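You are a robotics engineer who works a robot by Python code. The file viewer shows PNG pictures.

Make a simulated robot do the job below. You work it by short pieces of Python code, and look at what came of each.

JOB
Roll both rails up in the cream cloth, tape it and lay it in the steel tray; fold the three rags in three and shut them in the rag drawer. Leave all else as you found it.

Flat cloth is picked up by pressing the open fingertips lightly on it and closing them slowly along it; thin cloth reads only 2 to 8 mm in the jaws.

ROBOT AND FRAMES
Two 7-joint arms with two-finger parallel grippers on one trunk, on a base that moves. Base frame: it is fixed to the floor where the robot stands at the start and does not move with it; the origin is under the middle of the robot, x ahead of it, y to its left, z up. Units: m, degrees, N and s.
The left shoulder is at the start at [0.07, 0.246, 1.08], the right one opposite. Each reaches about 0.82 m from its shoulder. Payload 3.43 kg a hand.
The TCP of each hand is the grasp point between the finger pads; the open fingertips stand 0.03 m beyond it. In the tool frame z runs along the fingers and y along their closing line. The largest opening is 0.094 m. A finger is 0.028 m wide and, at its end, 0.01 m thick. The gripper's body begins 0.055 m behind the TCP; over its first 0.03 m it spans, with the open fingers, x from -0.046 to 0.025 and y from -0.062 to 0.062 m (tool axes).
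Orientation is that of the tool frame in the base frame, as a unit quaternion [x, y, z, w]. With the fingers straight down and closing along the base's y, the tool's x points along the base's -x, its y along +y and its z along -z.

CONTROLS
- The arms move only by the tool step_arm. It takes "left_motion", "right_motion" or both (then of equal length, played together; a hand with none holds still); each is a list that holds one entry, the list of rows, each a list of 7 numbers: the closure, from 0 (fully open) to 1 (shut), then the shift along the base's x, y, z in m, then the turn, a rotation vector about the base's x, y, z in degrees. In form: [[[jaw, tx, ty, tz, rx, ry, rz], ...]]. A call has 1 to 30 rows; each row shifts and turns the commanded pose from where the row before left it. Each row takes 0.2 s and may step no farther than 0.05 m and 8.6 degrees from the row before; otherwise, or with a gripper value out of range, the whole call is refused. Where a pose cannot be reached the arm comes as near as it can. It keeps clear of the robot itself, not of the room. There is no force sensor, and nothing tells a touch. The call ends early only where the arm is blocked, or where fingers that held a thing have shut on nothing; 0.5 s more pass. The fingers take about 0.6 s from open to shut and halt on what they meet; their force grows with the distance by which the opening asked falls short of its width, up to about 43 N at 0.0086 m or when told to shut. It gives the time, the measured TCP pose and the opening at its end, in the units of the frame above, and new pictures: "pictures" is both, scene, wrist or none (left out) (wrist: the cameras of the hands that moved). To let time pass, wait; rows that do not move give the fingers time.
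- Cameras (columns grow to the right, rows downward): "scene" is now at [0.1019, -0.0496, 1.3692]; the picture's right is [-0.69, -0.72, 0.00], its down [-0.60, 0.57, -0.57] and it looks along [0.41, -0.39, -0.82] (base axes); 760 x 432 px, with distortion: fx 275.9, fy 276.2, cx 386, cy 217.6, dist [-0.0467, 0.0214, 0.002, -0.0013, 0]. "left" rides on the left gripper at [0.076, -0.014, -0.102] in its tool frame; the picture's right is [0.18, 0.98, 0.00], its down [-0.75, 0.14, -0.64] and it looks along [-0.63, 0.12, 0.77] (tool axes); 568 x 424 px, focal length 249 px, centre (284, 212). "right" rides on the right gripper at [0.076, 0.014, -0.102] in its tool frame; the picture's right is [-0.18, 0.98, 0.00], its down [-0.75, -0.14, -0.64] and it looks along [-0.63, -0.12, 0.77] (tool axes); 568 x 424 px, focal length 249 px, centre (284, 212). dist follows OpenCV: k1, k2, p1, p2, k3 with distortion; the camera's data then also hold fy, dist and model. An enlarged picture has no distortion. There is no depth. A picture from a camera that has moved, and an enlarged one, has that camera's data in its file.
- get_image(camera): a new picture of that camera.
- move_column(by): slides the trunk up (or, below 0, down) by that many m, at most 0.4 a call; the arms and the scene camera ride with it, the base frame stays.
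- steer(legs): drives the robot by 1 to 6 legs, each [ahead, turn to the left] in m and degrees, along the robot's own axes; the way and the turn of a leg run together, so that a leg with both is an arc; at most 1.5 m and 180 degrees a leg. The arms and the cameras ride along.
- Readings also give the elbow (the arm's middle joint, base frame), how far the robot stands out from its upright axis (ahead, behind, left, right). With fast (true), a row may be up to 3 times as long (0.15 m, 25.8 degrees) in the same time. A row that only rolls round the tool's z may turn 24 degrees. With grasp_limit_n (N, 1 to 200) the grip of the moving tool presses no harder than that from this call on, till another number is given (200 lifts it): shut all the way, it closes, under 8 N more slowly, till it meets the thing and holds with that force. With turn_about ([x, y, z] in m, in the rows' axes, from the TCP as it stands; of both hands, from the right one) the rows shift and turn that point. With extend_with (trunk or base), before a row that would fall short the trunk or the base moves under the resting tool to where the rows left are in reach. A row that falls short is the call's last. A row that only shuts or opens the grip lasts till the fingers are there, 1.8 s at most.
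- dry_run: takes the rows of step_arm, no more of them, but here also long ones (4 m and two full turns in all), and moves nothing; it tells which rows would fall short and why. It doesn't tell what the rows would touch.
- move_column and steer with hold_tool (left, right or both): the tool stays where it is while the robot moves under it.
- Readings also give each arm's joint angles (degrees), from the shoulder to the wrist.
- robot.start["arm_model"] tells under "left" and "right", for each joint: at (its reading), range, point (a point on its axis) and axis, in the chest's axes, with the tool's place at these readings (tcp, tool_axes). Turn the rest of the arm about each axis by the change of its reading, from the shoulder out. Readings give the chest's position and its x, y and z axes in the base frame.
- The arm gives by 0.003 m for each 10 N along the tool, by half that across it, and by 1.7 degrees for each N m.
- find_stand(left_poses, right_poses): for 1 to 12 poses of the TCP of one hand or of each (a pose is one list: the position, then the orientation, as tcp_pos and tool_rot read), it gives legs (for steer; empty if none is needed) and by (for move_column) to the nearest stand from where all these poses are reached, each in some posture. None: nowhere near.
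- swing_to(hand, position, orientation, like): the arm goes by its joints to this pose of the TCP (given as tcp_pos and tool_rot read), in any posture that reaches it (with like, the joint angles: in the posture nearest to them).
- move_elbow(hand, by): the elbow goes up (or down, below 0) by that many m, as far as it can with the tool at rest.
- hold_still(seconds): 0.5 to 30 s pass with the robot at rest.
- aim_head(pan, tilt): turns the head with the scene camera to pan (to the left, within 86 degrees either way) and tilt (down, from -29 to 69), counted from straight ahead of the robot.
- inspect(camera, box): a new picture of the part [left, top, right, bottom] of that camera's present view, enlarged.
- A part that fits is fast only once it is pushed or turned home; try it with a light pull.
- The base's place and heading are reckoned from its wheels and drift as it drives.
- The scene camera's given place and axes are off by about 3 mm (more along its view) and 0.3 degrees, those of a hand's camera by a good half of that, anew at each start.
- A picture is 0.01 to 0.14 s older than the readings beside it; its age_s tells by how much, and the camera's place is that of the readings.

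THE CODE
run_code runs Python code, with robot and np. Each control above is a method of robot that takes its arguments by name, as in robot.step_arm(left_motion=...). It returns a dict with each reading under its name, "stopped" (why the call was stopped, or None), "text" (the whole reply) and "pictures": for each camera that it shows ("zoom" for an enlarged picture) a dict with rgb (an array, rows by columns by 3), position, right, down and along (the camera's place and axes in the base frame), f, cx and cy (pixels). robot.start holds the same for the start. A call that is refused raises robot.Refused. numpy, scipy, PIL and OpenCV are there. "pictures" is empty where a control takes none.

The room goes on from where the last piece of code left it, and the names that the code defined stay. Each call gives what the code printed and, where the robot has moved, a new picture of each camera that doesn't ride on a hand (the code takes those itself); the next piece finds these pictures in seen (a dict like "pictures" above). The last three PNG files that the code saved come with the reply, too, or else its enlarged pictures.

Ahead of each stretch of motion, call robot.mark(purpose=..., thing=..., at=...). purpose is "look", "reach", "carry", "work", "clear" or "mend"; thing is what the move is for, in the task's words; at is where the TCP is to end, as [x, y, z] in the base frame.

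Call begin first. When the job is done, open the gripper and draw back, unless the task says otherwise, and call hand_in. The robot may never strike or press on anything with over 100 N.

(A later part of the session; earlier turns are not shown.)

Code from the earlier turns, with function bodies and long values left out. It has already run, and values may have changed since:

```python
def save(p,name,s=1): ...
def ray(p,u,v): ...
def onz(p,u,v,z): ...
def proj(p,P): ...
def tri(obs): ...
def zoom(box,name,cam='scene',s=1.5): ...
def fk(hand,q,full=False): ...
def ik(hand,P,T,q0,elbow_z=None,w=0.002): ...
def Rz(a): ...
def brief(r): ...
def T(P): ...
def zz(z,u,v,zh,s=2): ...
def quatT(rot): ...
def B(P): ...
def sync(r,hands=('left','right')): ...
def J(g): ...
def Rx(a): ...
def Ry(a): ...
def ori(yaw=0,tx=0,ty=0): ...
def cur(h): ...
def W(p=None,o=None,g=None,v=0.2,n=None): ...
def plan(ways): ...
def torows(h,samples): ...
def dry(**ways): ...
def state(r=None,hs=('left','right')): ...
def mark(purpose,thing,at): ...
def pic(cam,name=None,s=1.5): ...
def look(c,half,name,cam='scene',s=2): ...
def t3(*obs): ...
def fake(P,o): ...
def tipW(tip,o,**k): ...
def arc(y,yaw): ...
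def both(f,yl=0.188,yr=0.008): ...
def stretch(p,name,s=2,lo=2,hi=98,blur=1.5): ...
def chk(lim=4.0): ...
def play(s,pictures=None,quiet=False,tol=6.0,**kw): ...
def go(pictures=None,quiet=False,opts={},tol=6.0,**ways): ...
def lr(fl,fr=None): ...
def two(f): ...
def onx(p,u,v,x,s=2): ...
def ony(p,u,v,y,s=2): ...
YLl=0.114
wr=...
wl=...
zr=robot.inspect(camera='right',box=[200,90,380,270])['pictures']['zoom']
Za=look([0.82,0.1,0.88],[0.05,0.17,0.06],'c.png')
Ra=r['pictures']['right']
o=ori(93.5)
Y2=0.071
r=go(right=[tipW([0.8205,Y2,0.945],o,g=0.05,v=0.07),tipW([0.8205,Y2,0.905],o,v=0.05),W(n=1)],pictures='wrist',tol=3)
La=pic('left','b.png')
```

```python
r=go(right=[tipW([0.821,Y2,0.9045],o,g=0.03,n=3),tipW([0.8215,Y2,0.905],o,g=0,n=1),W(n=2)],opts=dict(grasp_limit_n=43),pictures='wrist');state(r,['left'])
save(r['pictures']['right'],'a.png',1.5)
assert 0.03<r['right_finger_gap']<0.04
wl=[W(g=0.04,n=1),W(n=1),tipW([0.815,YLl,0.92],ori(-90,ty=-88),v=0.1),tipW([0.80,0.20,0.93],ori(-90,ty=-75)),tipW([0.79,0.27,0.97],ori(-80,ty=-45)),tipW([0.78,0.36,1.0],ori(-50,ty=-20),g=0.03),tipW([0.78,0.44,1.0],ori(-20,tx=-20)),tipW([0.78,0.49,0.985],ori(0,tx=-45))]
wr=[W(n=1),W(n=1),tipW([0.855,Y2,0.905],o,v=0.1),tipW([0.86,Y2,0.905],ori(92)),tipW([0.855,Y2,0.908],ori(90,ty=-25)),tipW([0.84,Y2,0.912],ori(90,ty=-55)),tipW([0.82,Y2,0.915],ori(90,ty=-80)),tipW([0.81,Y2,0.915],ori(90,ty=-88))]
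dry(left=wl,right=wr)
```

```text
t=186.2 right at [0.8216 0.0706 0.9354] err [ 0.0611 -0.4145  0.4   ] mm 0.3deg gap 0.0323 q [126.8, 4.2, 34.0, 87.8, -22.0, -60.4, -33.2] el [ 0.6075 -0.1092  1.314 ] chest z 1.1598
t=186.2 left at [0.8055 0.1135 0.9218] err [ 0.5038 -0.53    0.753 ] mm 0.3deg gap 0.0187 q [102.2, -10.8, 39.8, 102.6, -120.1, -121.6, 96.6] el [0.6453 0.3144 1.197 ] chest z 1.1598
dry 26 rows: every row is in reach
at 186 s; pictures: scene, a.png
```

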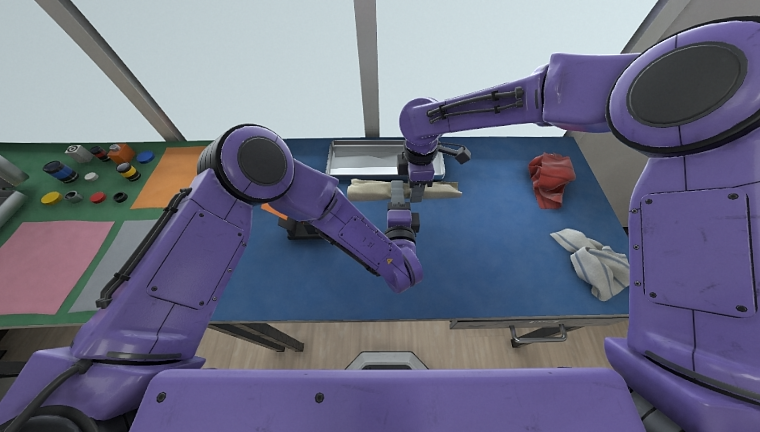

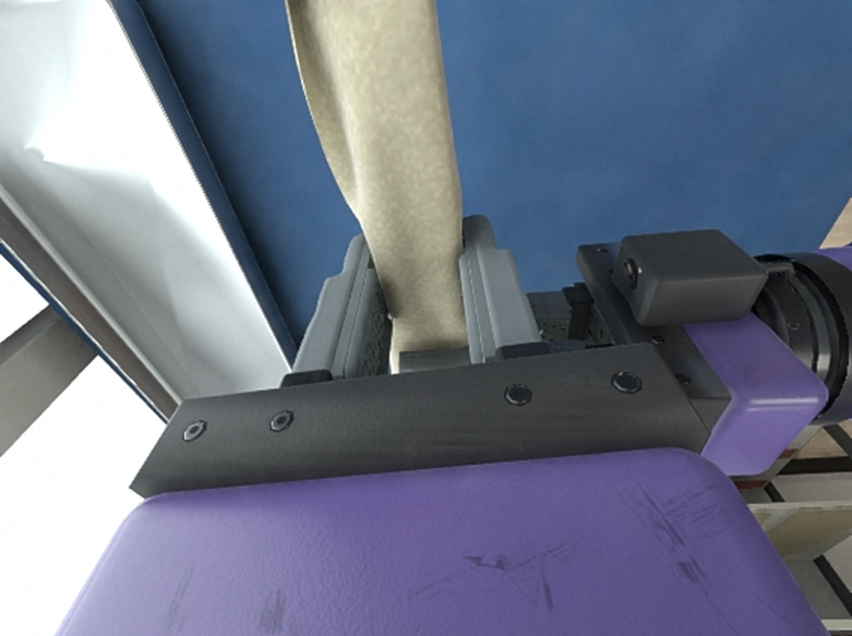

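```python
mark('work','rails in the cloth: roll over',[0.78,Y2,0.916])
r=go(left=wl[:2],right=wr[:2]);assert r['right_finger_gap']>0.03
r=go(left=wl[2:],right=wr[2:],pictures='wrist')
La=r['pictures']['left'];save(La,'a.png',2);Ra=r['pictures']['right']
Za=look([0.80,0.1,0.88],[0.05,0.17,0.06],'b.png')
Zt=look([0.78,0.40,0.84],[0.05,0.10,0.11],'c.png')
```

```text
t=187.7 left at [0.8047 0.1132 0.921 ] err [-0.3569 -0.7932 -0.047 ] mm 0.3deg gap 0.0397 q [102.1, -10.9, 39.8, 102.6, -120.0, -121.7, 96.8] el [0.6443 0.3141 1.196 ] chest z 1.1598
t=187.7 right at [0.8209 0.0709 0.9353] err [-0.5632 -0.0826  0.3   ] mm 0.4deg gap 0.0323 q [126.8, 3.8, 33.9, 87.6, -21.7, -60.9, -32.8] el [ 0.6081 -0.1079  1.314 ] chest z 1.1598
t=194.3 left at [0.7788 0.5114 1.0061] err [-1.2026  0.2329 -0.1132] mm 0.4deg gap 0.0317 q [140.8, 73.4, 25.9, 90.0, -4.2, -88.2, 20.9] el [0.4506 0.6638 1.216 ] chest z 1.1588
t=194.3 right at [0.7806 0.0712 0.9168] err [0.5631 0.2324 0.753 ] mm 0.3deg gap 0.0319 q [111.7, -10.6, 26.5, 118.6, -117.1, -124.7, 116.1] el [ 0.633  -0.0386  1.238 ] chest z 1.1588
at 194 s; pictures: scene, a.png, b.png, c.png
```

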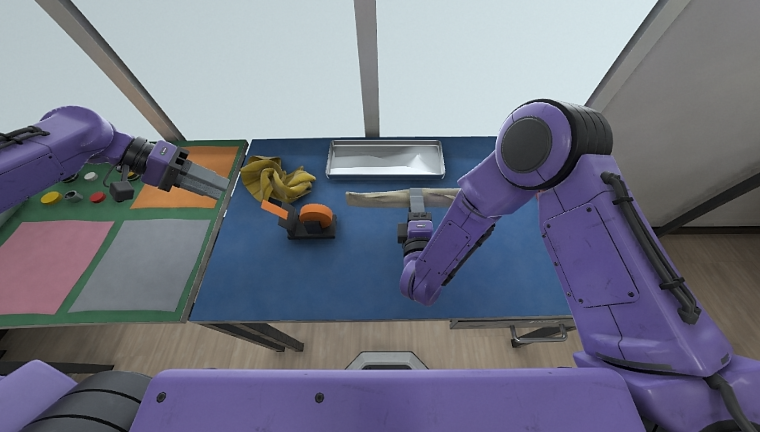

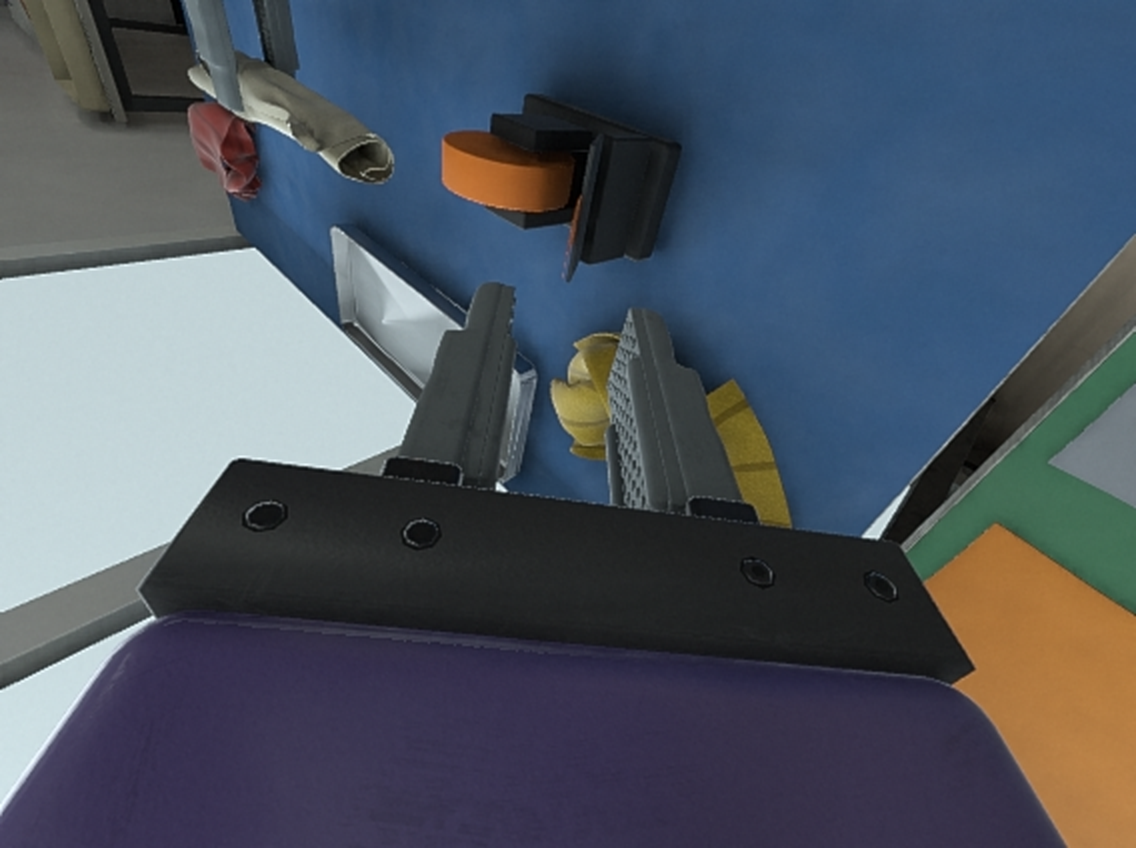

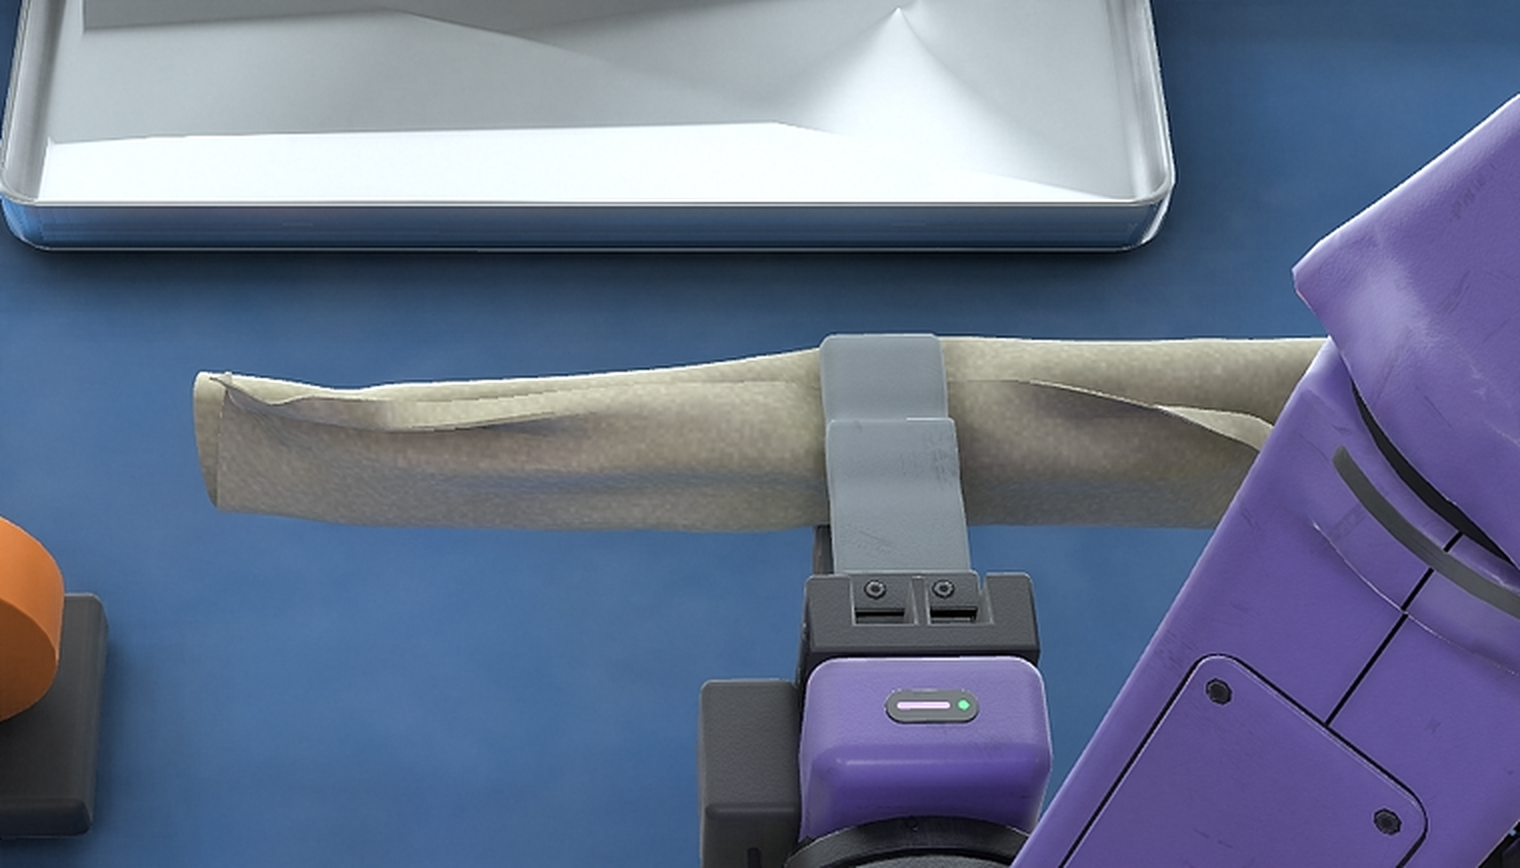

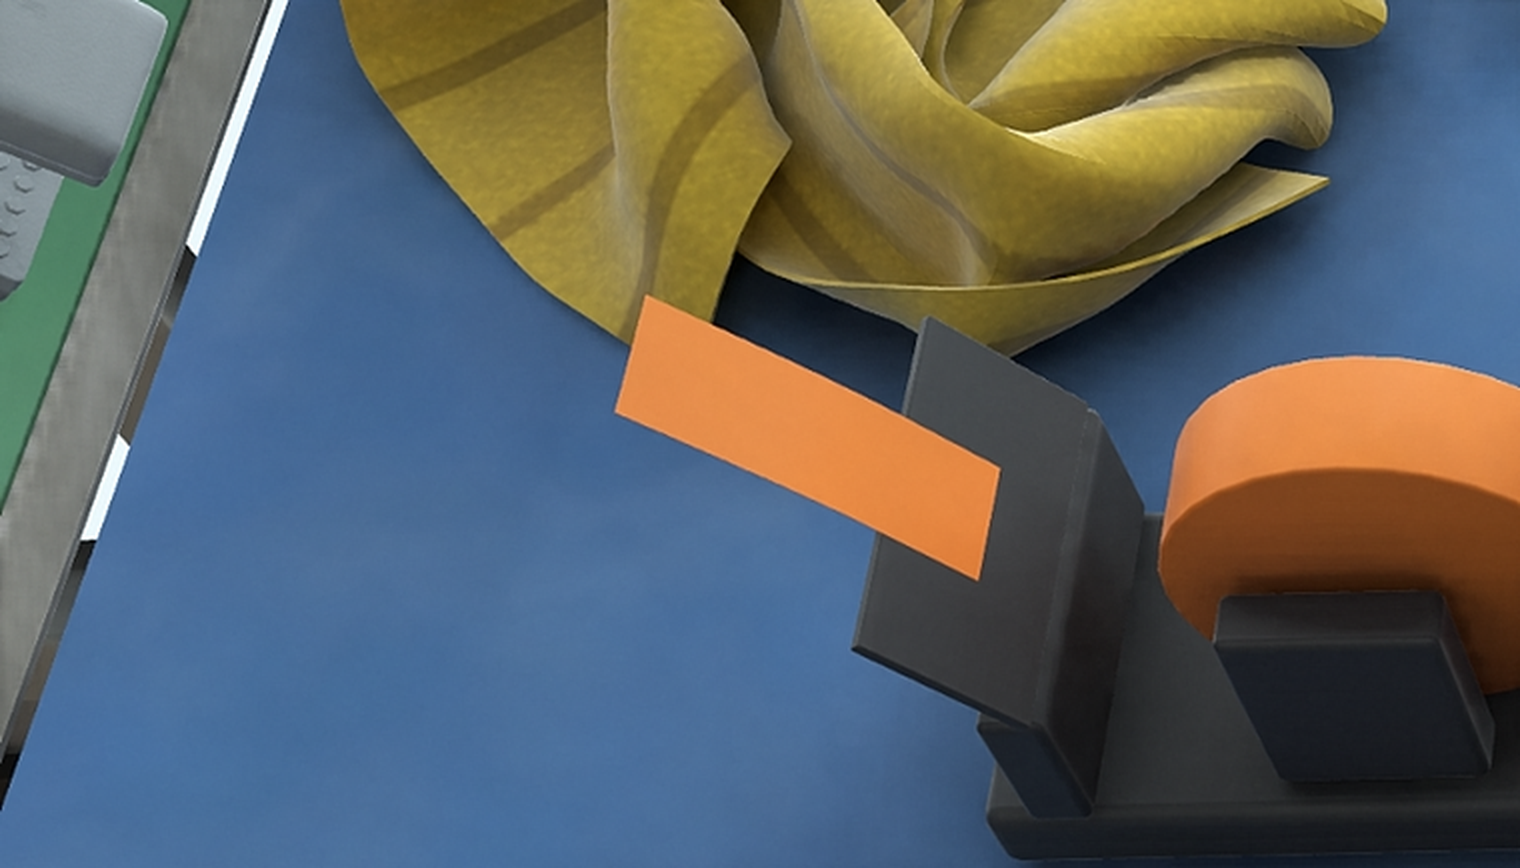

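```python
zl=robot.inspect(camera='left',box=[250,60,350,145])['pictures']['zoom'];save(zl,'a.png',2)
zl2=robot.inspect(camera='left',box=[90,15,210,105])['pictures']['zoom'];save(zl2,'b.png',2)
for x in(0.77,0.775,0.78): print(x,onx(Zt,615,412,x),onx(Zt,978,580,x),onx(Zt,647,295,x+0.019),onx(Zt,1000,468,x+0.019))
```

```text
0.77 [0.77   0.4273 0.9225] [0.77   0.3842 0.8689] [0.789  0.4239 0.9288] [0.789  0.3816 0.8758]
0.775 [0.775  0.4312 0.9152] [0.775  0.3876 0.8608] [0.794  0.4276 0.922 ] [0.794  0.3848 0.8682]
0.78 [0.78   0.4352 0.9078] [0.78   0.391  0.8527] [0.799  0.4313 0.9151] [0.799  0.388  0.8606]
at 194 s; pictures: a.png, b.png
```

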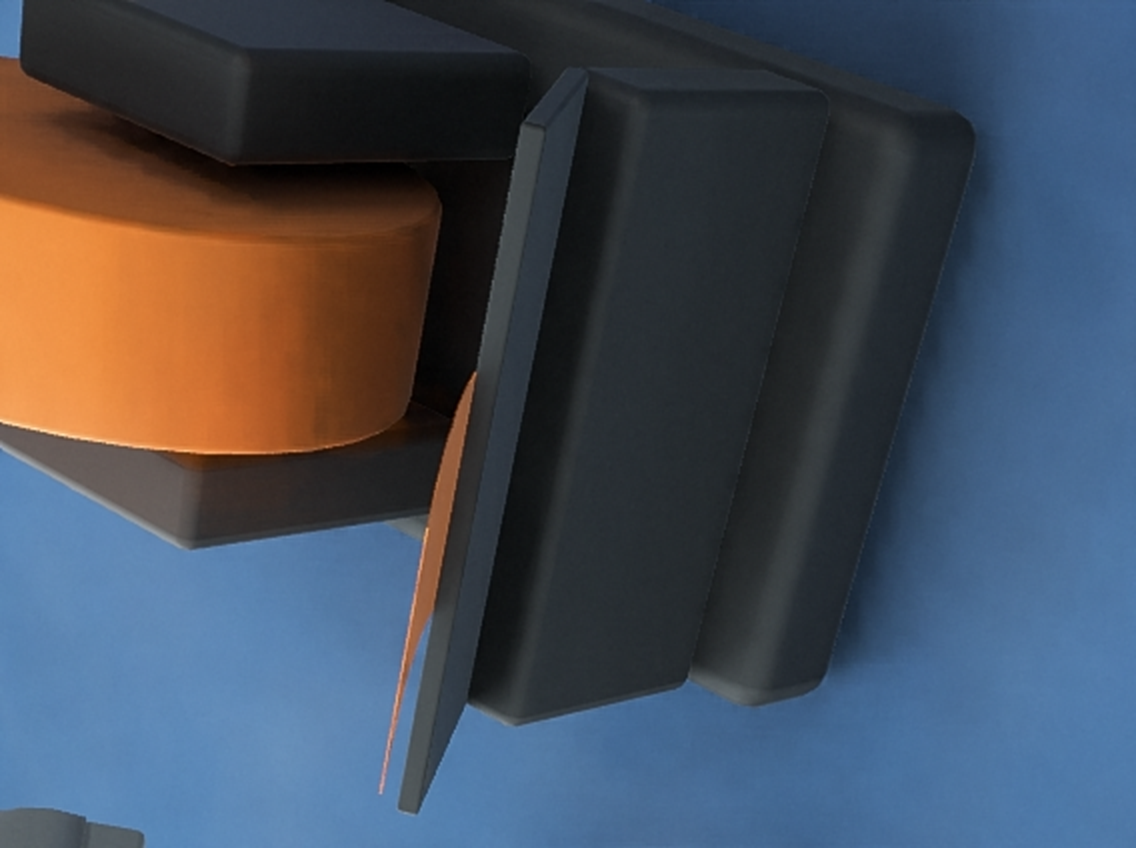

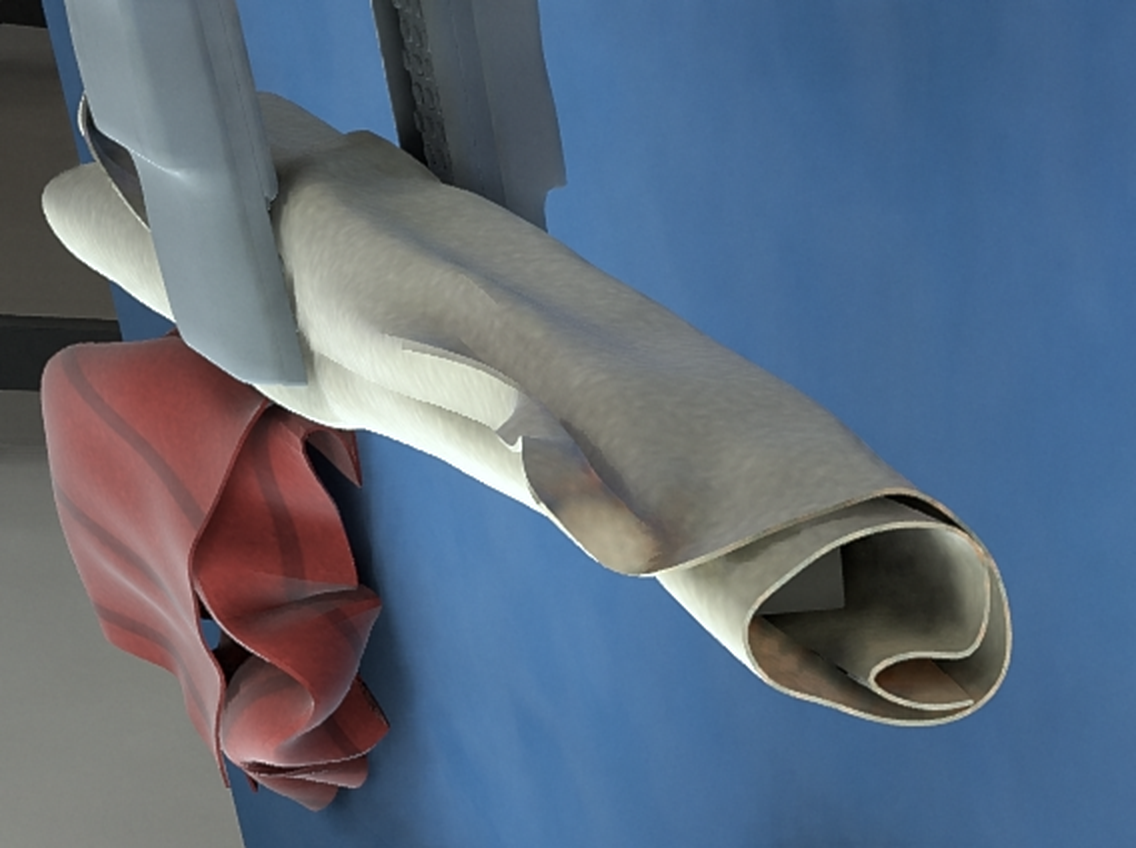

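```python
tf=t3((zl,381,795),(Zt,647,295));print('tape far free corner',tf)
print('plate near top',t3((zl,523,123),(Zt,858,646)),'plate far top',t3((zl,399,809),(Zt,930,316)),'plate low',t3((zl,568,68),(Zt,1035,725)))
xf=tf[0][0]
print('far stuck corner',onx(Zt,1000,468,xf),'near free',zz(Zt,615,412,tf[0][2]))
print('left cam on plane y',[ony(zl,381,795,y) for y in(0.425,0.43,0.435)])
print('roll: seam',[zz(Za,u,v,0.935) for u,v in((600,383),(700,380),(780,380))],'far',[zz(Za,u,v,0.925) for u,v in((600,377),(700,366),(780,353))],'near low',[zz(Za,u,v,0.905) for u,v in((600,530),(700,533),(780,531))])
```

```text
tape far free corner (array([0.7975, 0.429 , 0.9201]), [0.0017, 0.0017])
plate near top (array([0.7501, 0.397 , 0.8815]), [0.0008, 0.0008]) plate far top (array([0.8205, 0.398 , 0.8813]), [0.0018, 0.0018]) plate low (array([0.7509, 0.3759, 0.8516]), [0.0005, 0.0005])
far stuck corner [0.7975 0.387  0.8629] near free [0.7716 0.4286 0.9201]
left cam on plane y [array([0.8014, 0.425 , 0.9166]), array([0.7981, 0.43  , 0.9223]), array([0.7948, 0.435 , 0.928 ])]
roll: seam [array([0.7996, 0.1364, 0.935 ]), array([0.8002, 0.1128, 0.935 ]), array([0.8  , 0.094, 0.935])] far [array([0.809 , 0.1362, 0.925 ]), array([0.812 , 0.1121, 0.925 ]), array([0.8157, 0.0926, 0.925 ])] near low [array([0.7781, 0.1366, 0.905 ]), array([0.777 , 0.1126, 0.905 ]), array([0.7773, 0.0933, 0.905 ])]
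at 194 s; pictures: none, as the robot has not moved
```

```python
oT=ori(0,tx=-36);dT=oT.apply([0,0,1]);E=np.array([0.786,0.4295,0.921])
mark('reach','tape strip',E-dT*0.012)
r=go(left=[tipW(E-dT*0.04,oT,g=0.024,v=0.12),tipW(E-dT*0.008,oT,v=0.07),W(n=1)],pictures='wrist',tol=3)
La=r['pictures']['left'];zl=robot.inspect(camera='left',box=[220,60,360,200])['pictures']['zoom'];save(zl,'a.png',2)
Zt=look([0.78,0.42,0.87],[0.04,0.07,0.09],'b.png')
```

```text
t=196.3 left at [0.7848 0.4516 0.9525] err [-1.2371 -0.2617  0.7574] mm 0.3deg gap 0.0256 q [134.8, 64.6, 25.5, 98.3, -15.5, -68.9, 20.2] el [0.4846 0.6449 1.235 ] chest z 1.1588
at 196 s; pictures: scene, a.png, b.png
```

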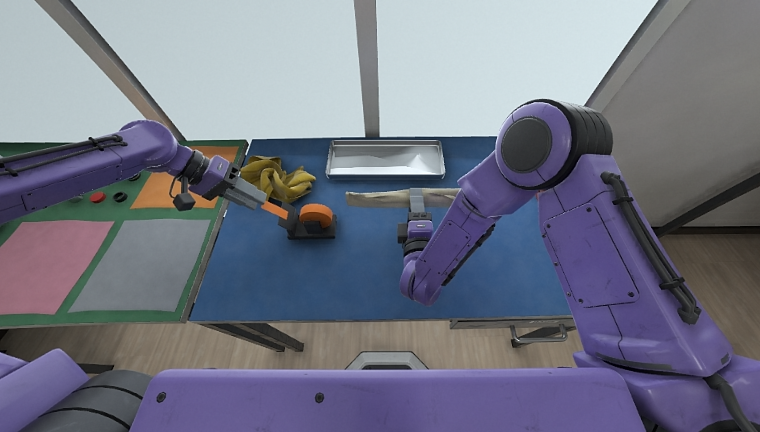

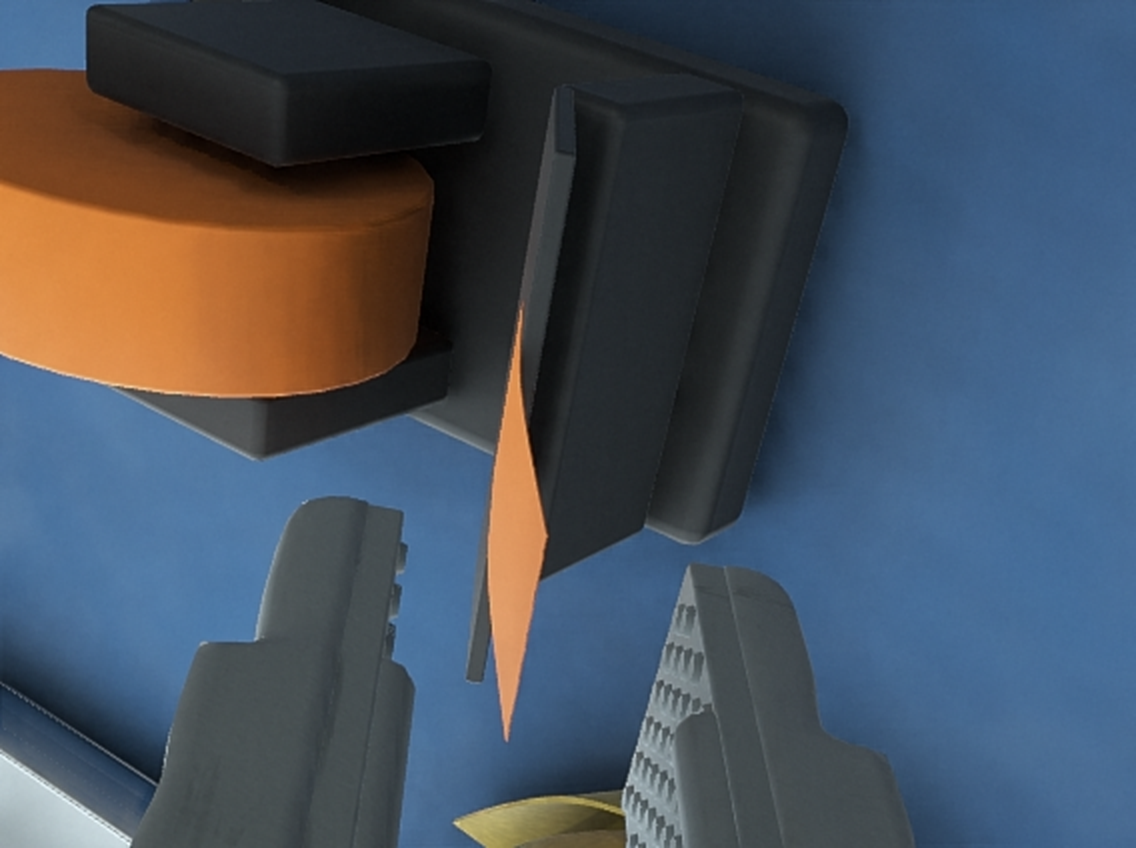

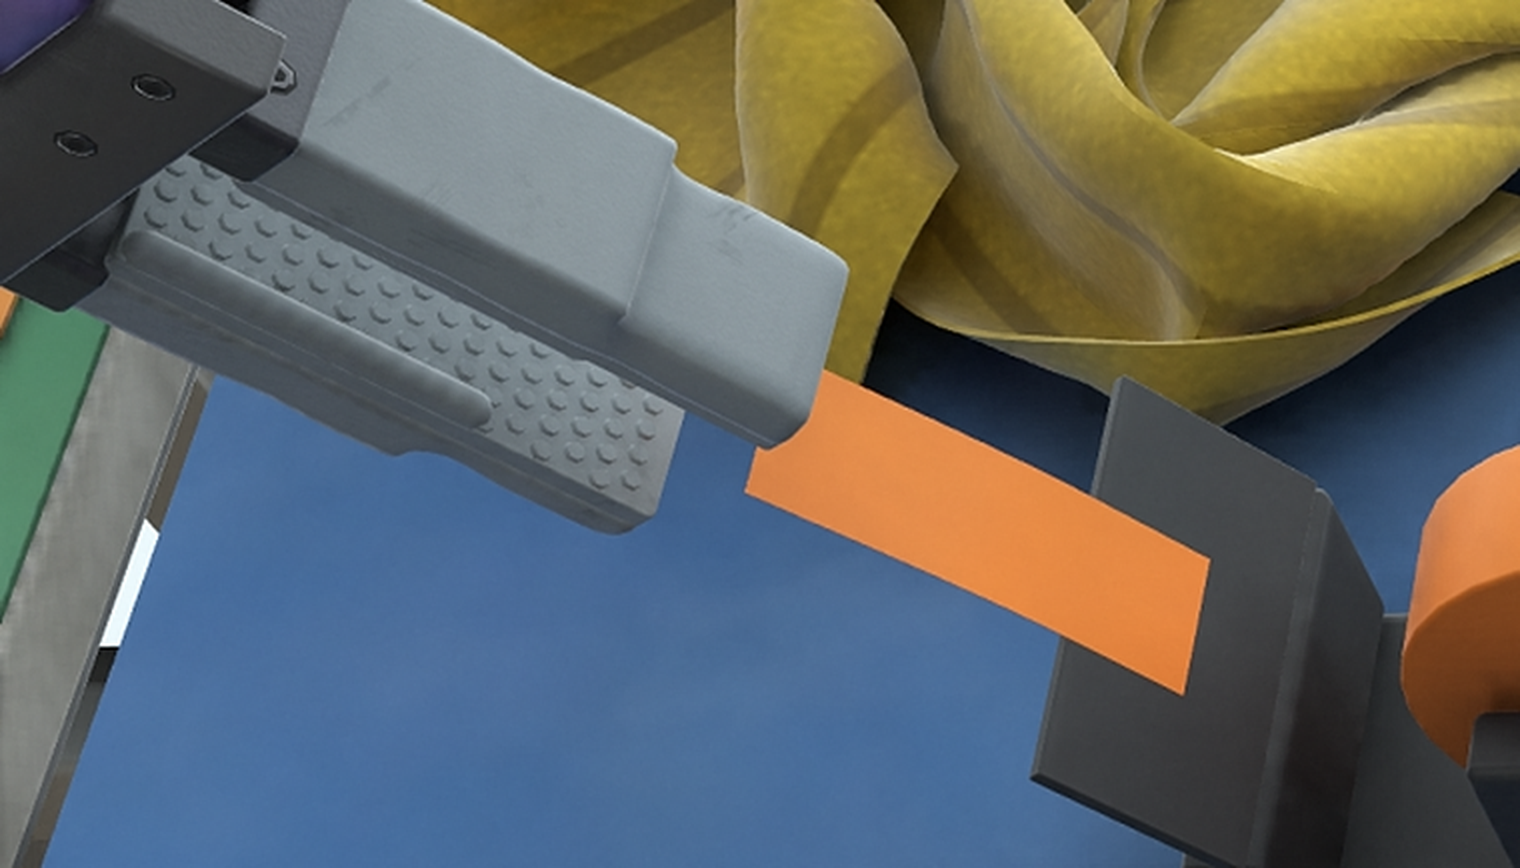

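```python
print(t3((zl,547,536),(Zt,746,491)))
G=E+dT*0.016+np.array([0.0005,0,0])
r=go(left=[tipW(G-dT*0.003,oT,v=0.05),tipW(G,oT,g=0,n=3),W(n=2)],opts=dict(grasp_limit_n=20),tol=3)
Zt=look([0.78,0.42,0.87],[0.04,0.07,0.09],'a.png',s=1.2)
mark('carry','tape strip',[0.785,0.39,0.98])
r=go(left=[tipW([0.786,0.408,0.916],ori(0,tx=-28),v=0.03),tipW([0.786,0.392,0.928],ori(0,tx=-15),v=0.03),tipW([0.786,0.38,0.955],ori(0,tx=-5),v=0.05)],pictures='wrist')
La=r['pictures']['left'];save(La,'b.png',1.5)
Zt=look([0.78,0.39,0.87],[0.04,0.09,0.11],'c.png',s=1.5)
```

```text
(array([0.7742, 0.4293, 0.9189]), [0.0013, 0.0013])
t=198.3 left at [0.7864 0.4372 0.9335] err [-0.0718 -0.4946  1.1738] mm 0.1deg gap 0.0015 q [130.8, 62.3, 26.5, 98.5, -15.7, -64.3, 18.2] el [0.4978 0.6395 1.234 ] chest z 1.1588
t=201.4 left at [0.7855 0.3818 0.9868] err [-0.5166 -0.7771  1.9142] mm 0.3deg gap 0.0017 q [145.0, 34.4, 21.6, 107.6, -28.1, -62.7, 48.2] el [0.5314 0.5431 1.345 ] chest z 1.1597
at 202 s; pictures: scene, a.png, b.png, c.png
```

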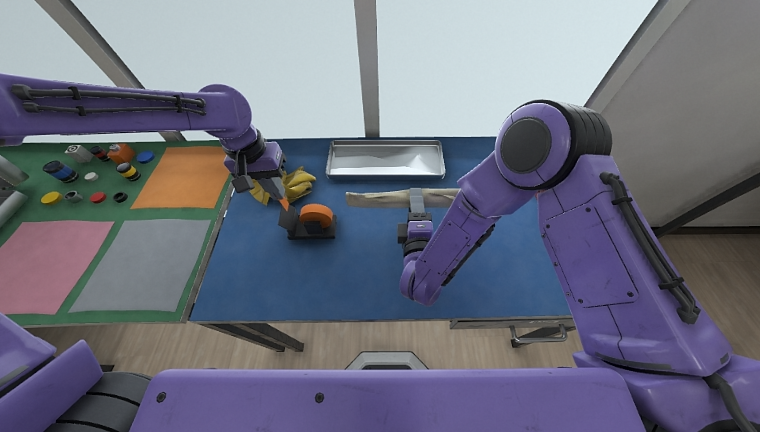

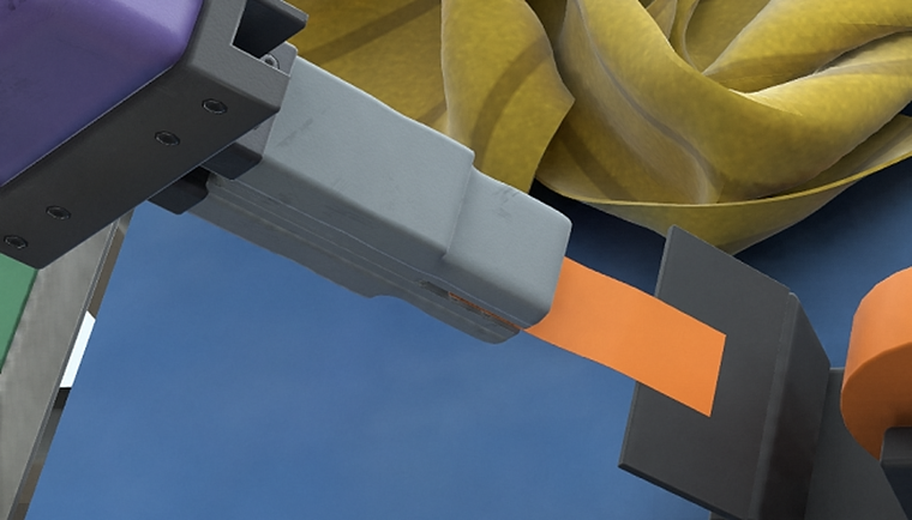

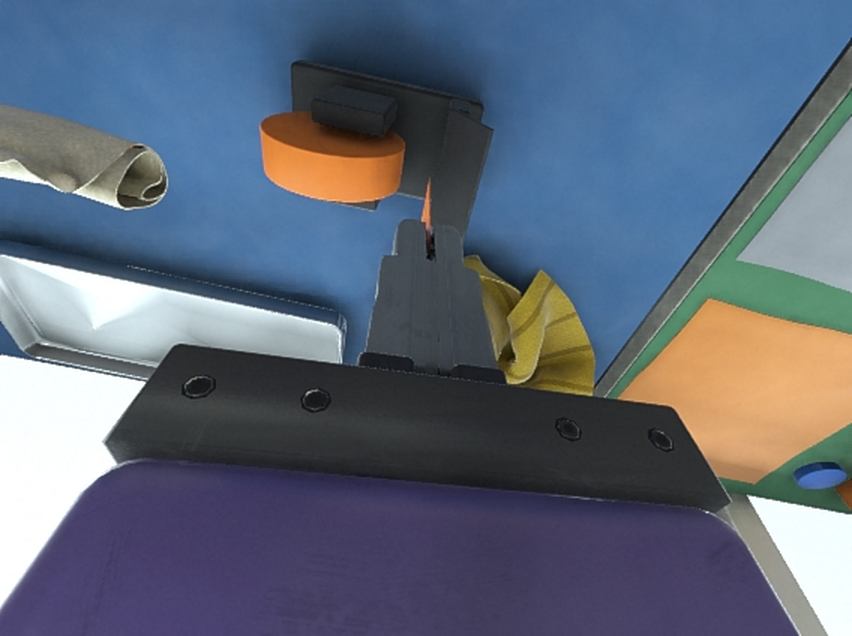

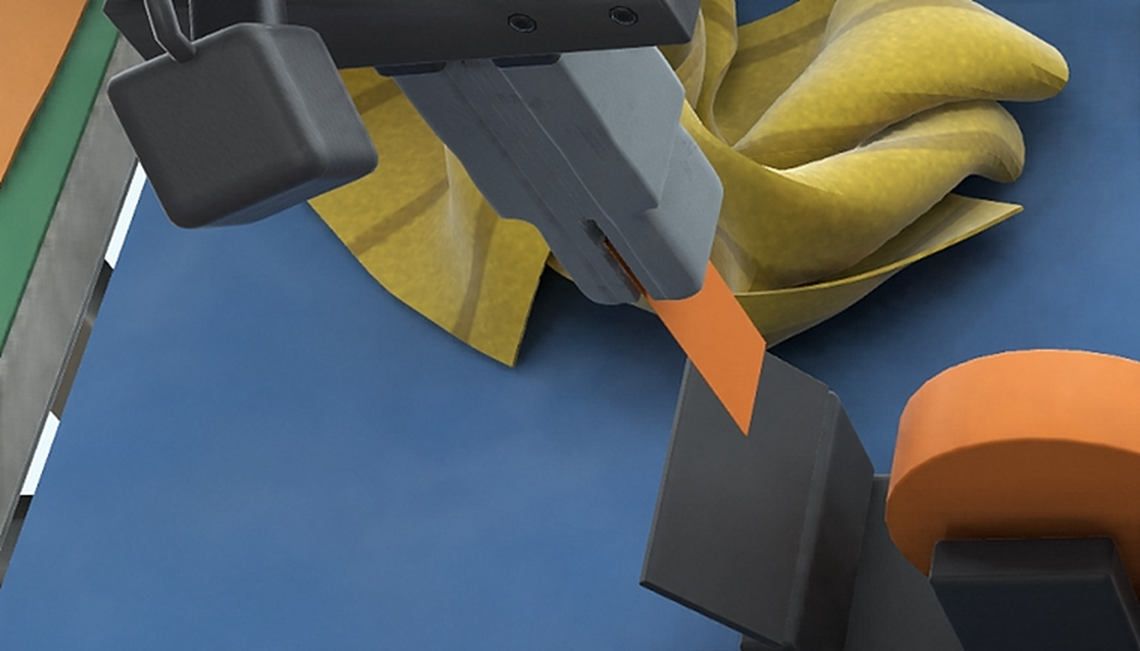

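```python
YT=0.111
wl=[tipW([0.78,0.33,1.0],ori(-25)),tipW([0.77,0.20,1.01],ori(-70)),tipW([0.763,YT+0.005,0.995],ori(-90),v=0.15),tipW([0.763,YT,0.956],ori(-90),v=0.07),W(n=1)]
dry(left=wl)
mark('carry','tape strip to the roll',[0.763,YT,0.986])
r=go(left=wl,pictures='wrist',tol=4)
La=r['pictures']['left'];zl=robot.inspect(camera='left',box=[210,20,400,200])['pictures']['zoom'];save(zl,'a.png',2)
Za=look([0.79,0.1,0.88],[0.05,0.09,0.08],'b.png',s=1.5)
Ra=pic('right','c.png')
```

```text
dry 17 rows: every row is in reach
t=205.2 left at [0.7628 0.1105 0.988 ] err [-0.1626 -0.5414  2.    ] mm 0.2deg gap 0.0017 q [122.1, 5.4, 57.3, 89.8, -32.5, -77.4, -0.7] el [0.6212 0.3897 1.301 ] chest z 1.16
at 205 s; pictures: scene, a.png, b.png, c.png
```

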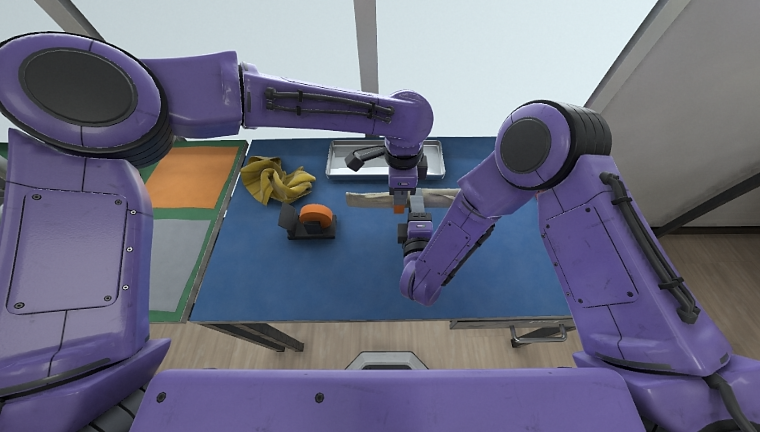

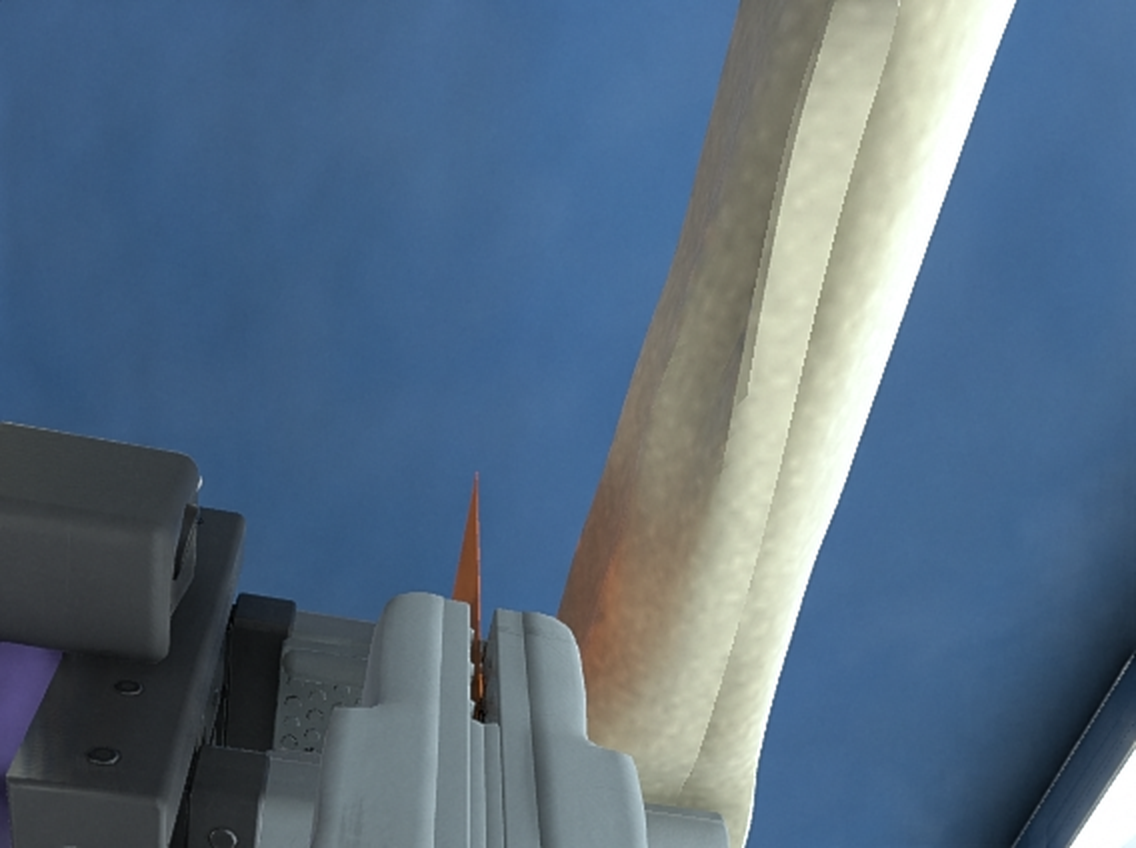

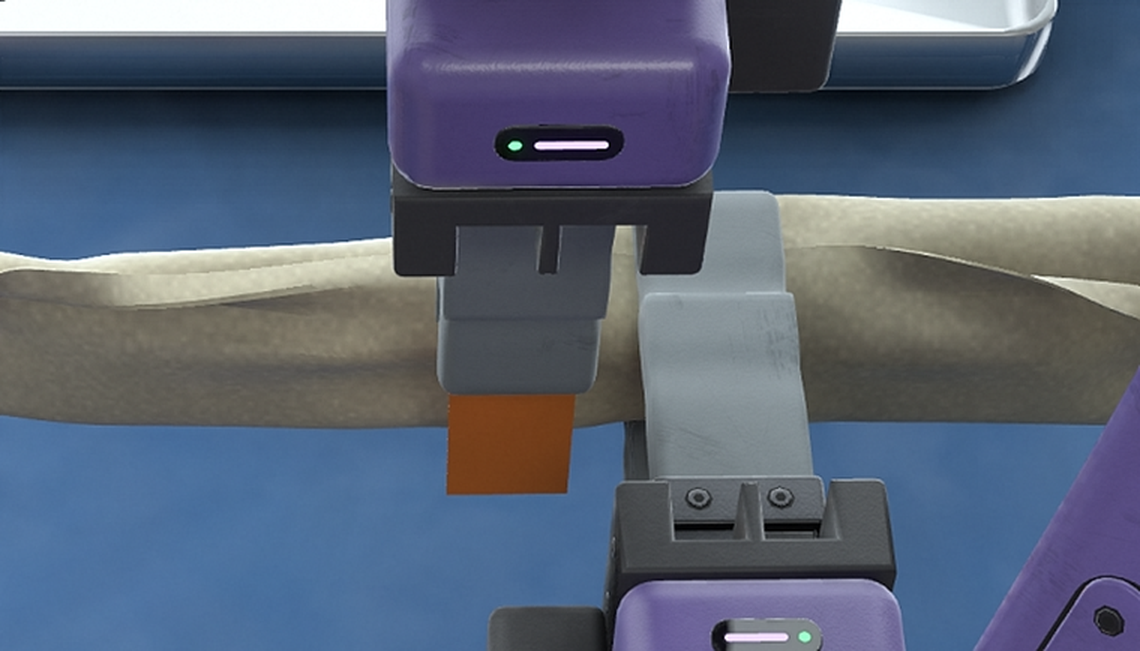

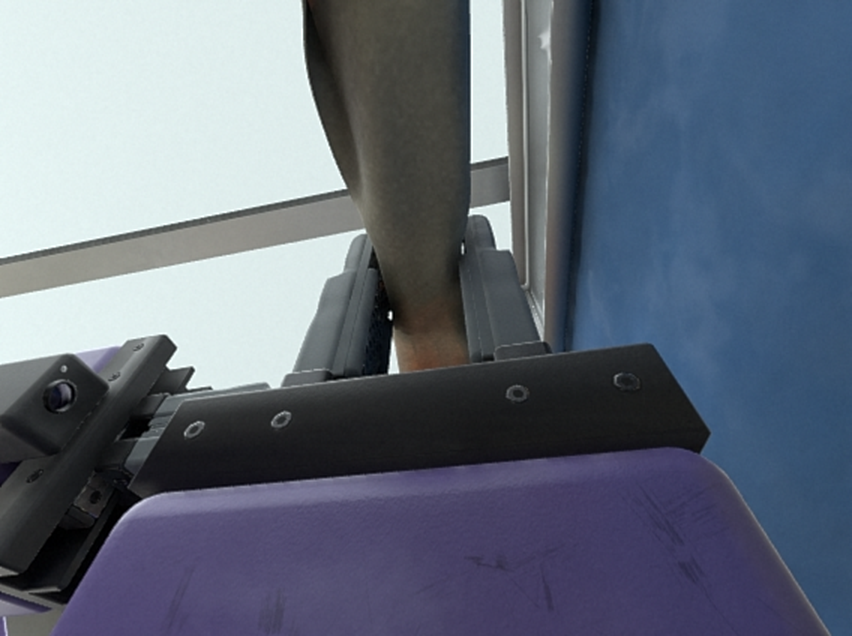

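```python
print('seam',[zz(zl,u,v,0.934) for u,v in((795,380),(760,540),(735,640),(690,785))])
print('near',[zz(zl,u,v,0.912) for u,v in((625,410),(585,520),(562,610))],'far',[zz(zl,u,v,0.92) for u,v in((870,410),(830,520),(790,640))])
print('strip end',ony(zl,477,472,0.123),onx(Za,507,493,0.763,1.5))
print('seam tri',tri([(zl,748/2,398/2),(Za,312/1.5,290/1.5)]))
```

```text
seam [array([0.7967, 0.1522, 0.934 ]), array([0.7994, 0.1314, 0.934 ]), array([0.8009, 0.1162, 0.934 ]), array([0.8021, 0.0904, 0.934 ])]
near [array([0.7805, 0.1386, 0.912 ]), array([0.7787, 0.1215, 0.912 ]), array([0.7787, 0.1061, 0.912 ])] far [array([0.8128, 0.1471, 0.92  ]), array([0.8132, 0.1311, 0.92  ]), array([0.8143, 0.1113, 0.92  ])]
strip end [0.7613 0.123  0.9042] [0.763  0.1089 0.9031]
seam tri (array([ 0.8014, -0.0906,  0.9305]), [0.0006, 0.0006])
at 205 s; pictures: none, as the robot has not moved
```

```python
mark('work','tape across the seam',[0.818,YT,0.966])
o=ori(-90)
r=go(left=[tipW([0.774,YT,0.963],o,v=0.04),tipW([0.787,YT,0.963],o,v=0.03),tipW([0.802,YT,0.957],o,v=0.03),tipW([0.814,YT,0.946],o,v=0.03),W(n=1)],pictures='wrist',tol=4)
zl=robot.inspect(camera='left',box=[170,60,360,220])['pictures']['zoom'];save(zl,'a.png',2)
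Za=look([0.79,0.1,0.89],[0.04,0.07,0.06],'b.png',s=1.5)
Ra=pic('right','c.png')
```

```text
t=207.8 left at [0.8135 0.1108 0.9784] err [-0.5424 -0.2278  2.4   ] mm 0.1deg gap 0.0017 q [115.8, 2.7, 57.2, 76.8, -31.9, -81.7, -6.3] el [0.6348 0.376  1.273 ] chest z 1.1607
at 209 s; pictures: scene, a.png, b.png, c.png
```

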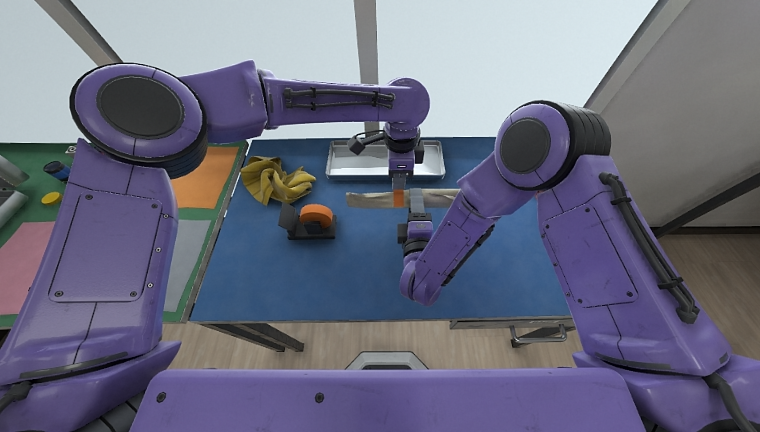

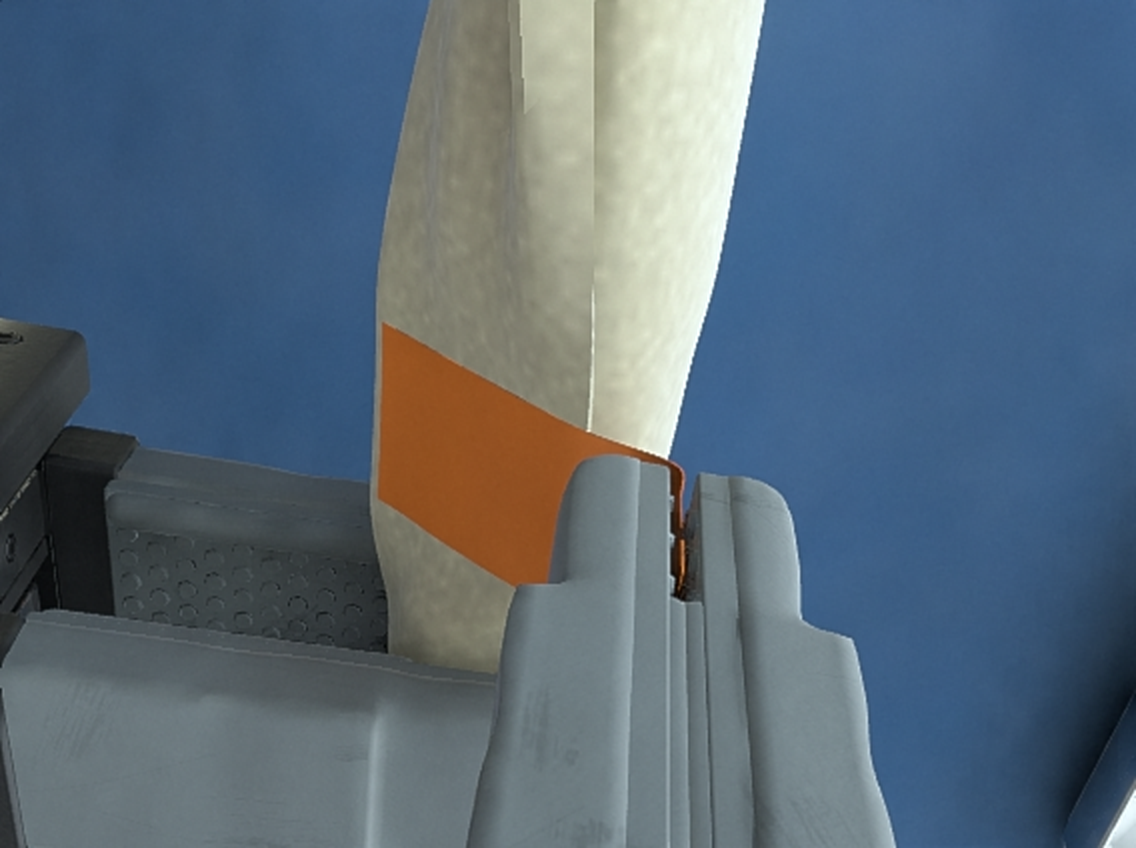

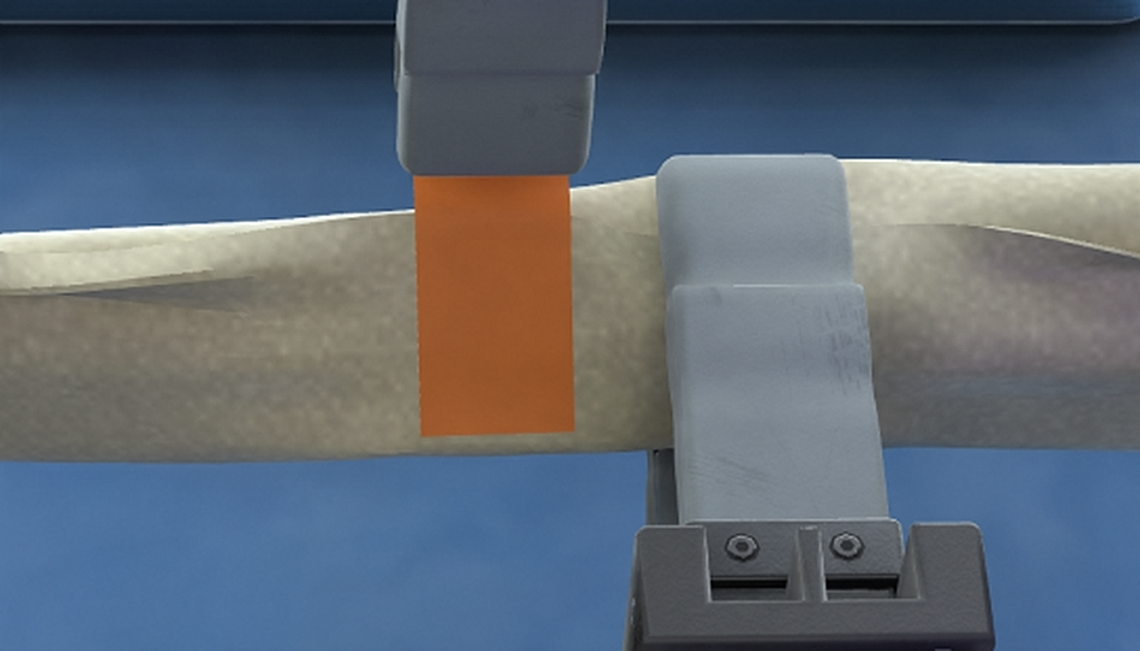

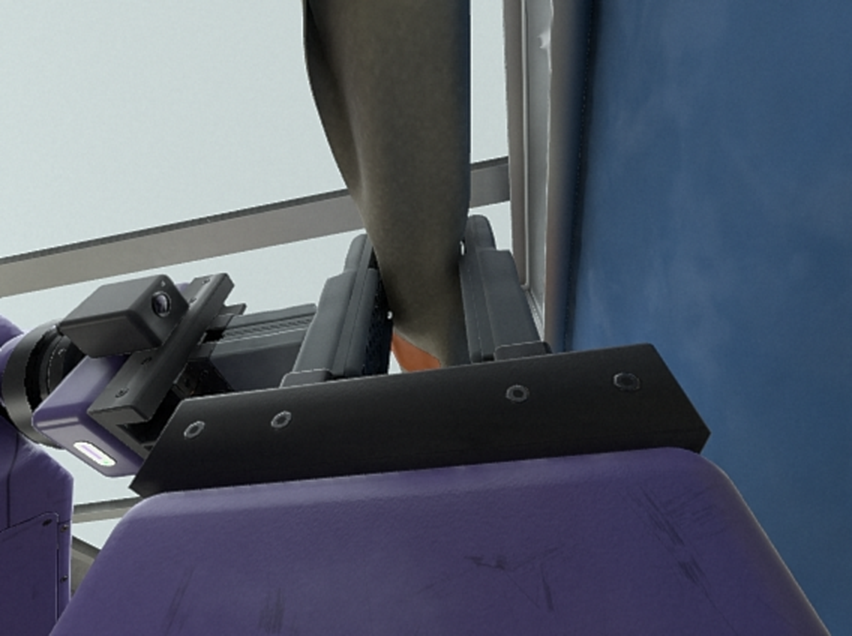

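```python
r=go(left=[tipW([0.819,YT,0.937],o,v=0.03),tipW([0.820,YT,0.929],o,v=0.03),W(n=1)],pictures='wrist',tol=5)
zl=robot.inspect(camera='left',box=[170,60,360,220])['pictures']['zoom'];save(zl,'a.png',1.5)
r=go(left=[tipW([0.827,YT,0.929],o,g=0.016,n=2),W(n=1),tipW([0.827,YT,0.945],o,v=0.04)],pictures='wrist',tol=5)
zl=robot.inspect(camera='left',box=[170,60,360,220])['pictures']['zoom'];save(zl,'b.png',1.5)
Za=look([0.80,0.1,0.89],[0.04,0.07,0.06],'c.png',s=1.5)
```

```text
t=210.5 left at [0.8195 0.1105 0.9621] err [-0.5067 -0.4739  3.1   ] mm 0.1deg gap 0.0017 q [113.8, 1.8, 56.3, 75.0, -32.9, -80.3, -7.6] el [0.6382 0.3718 1.263 ] chest z 1.1607
t=212.4 left at [0.8259 0.1108 0.9756] err [-1.1099 -0.1913  0.6   ] mm 0.3deg gap 0.0155 q [114.6, 1.5, 56.6, 73.0, -30.9, -82.4, -8.3] el [0.6366 0.3703 1.267 ] chest z 1.1607
at 212 s; pictures: scene, a.png, b.png, c.png
```

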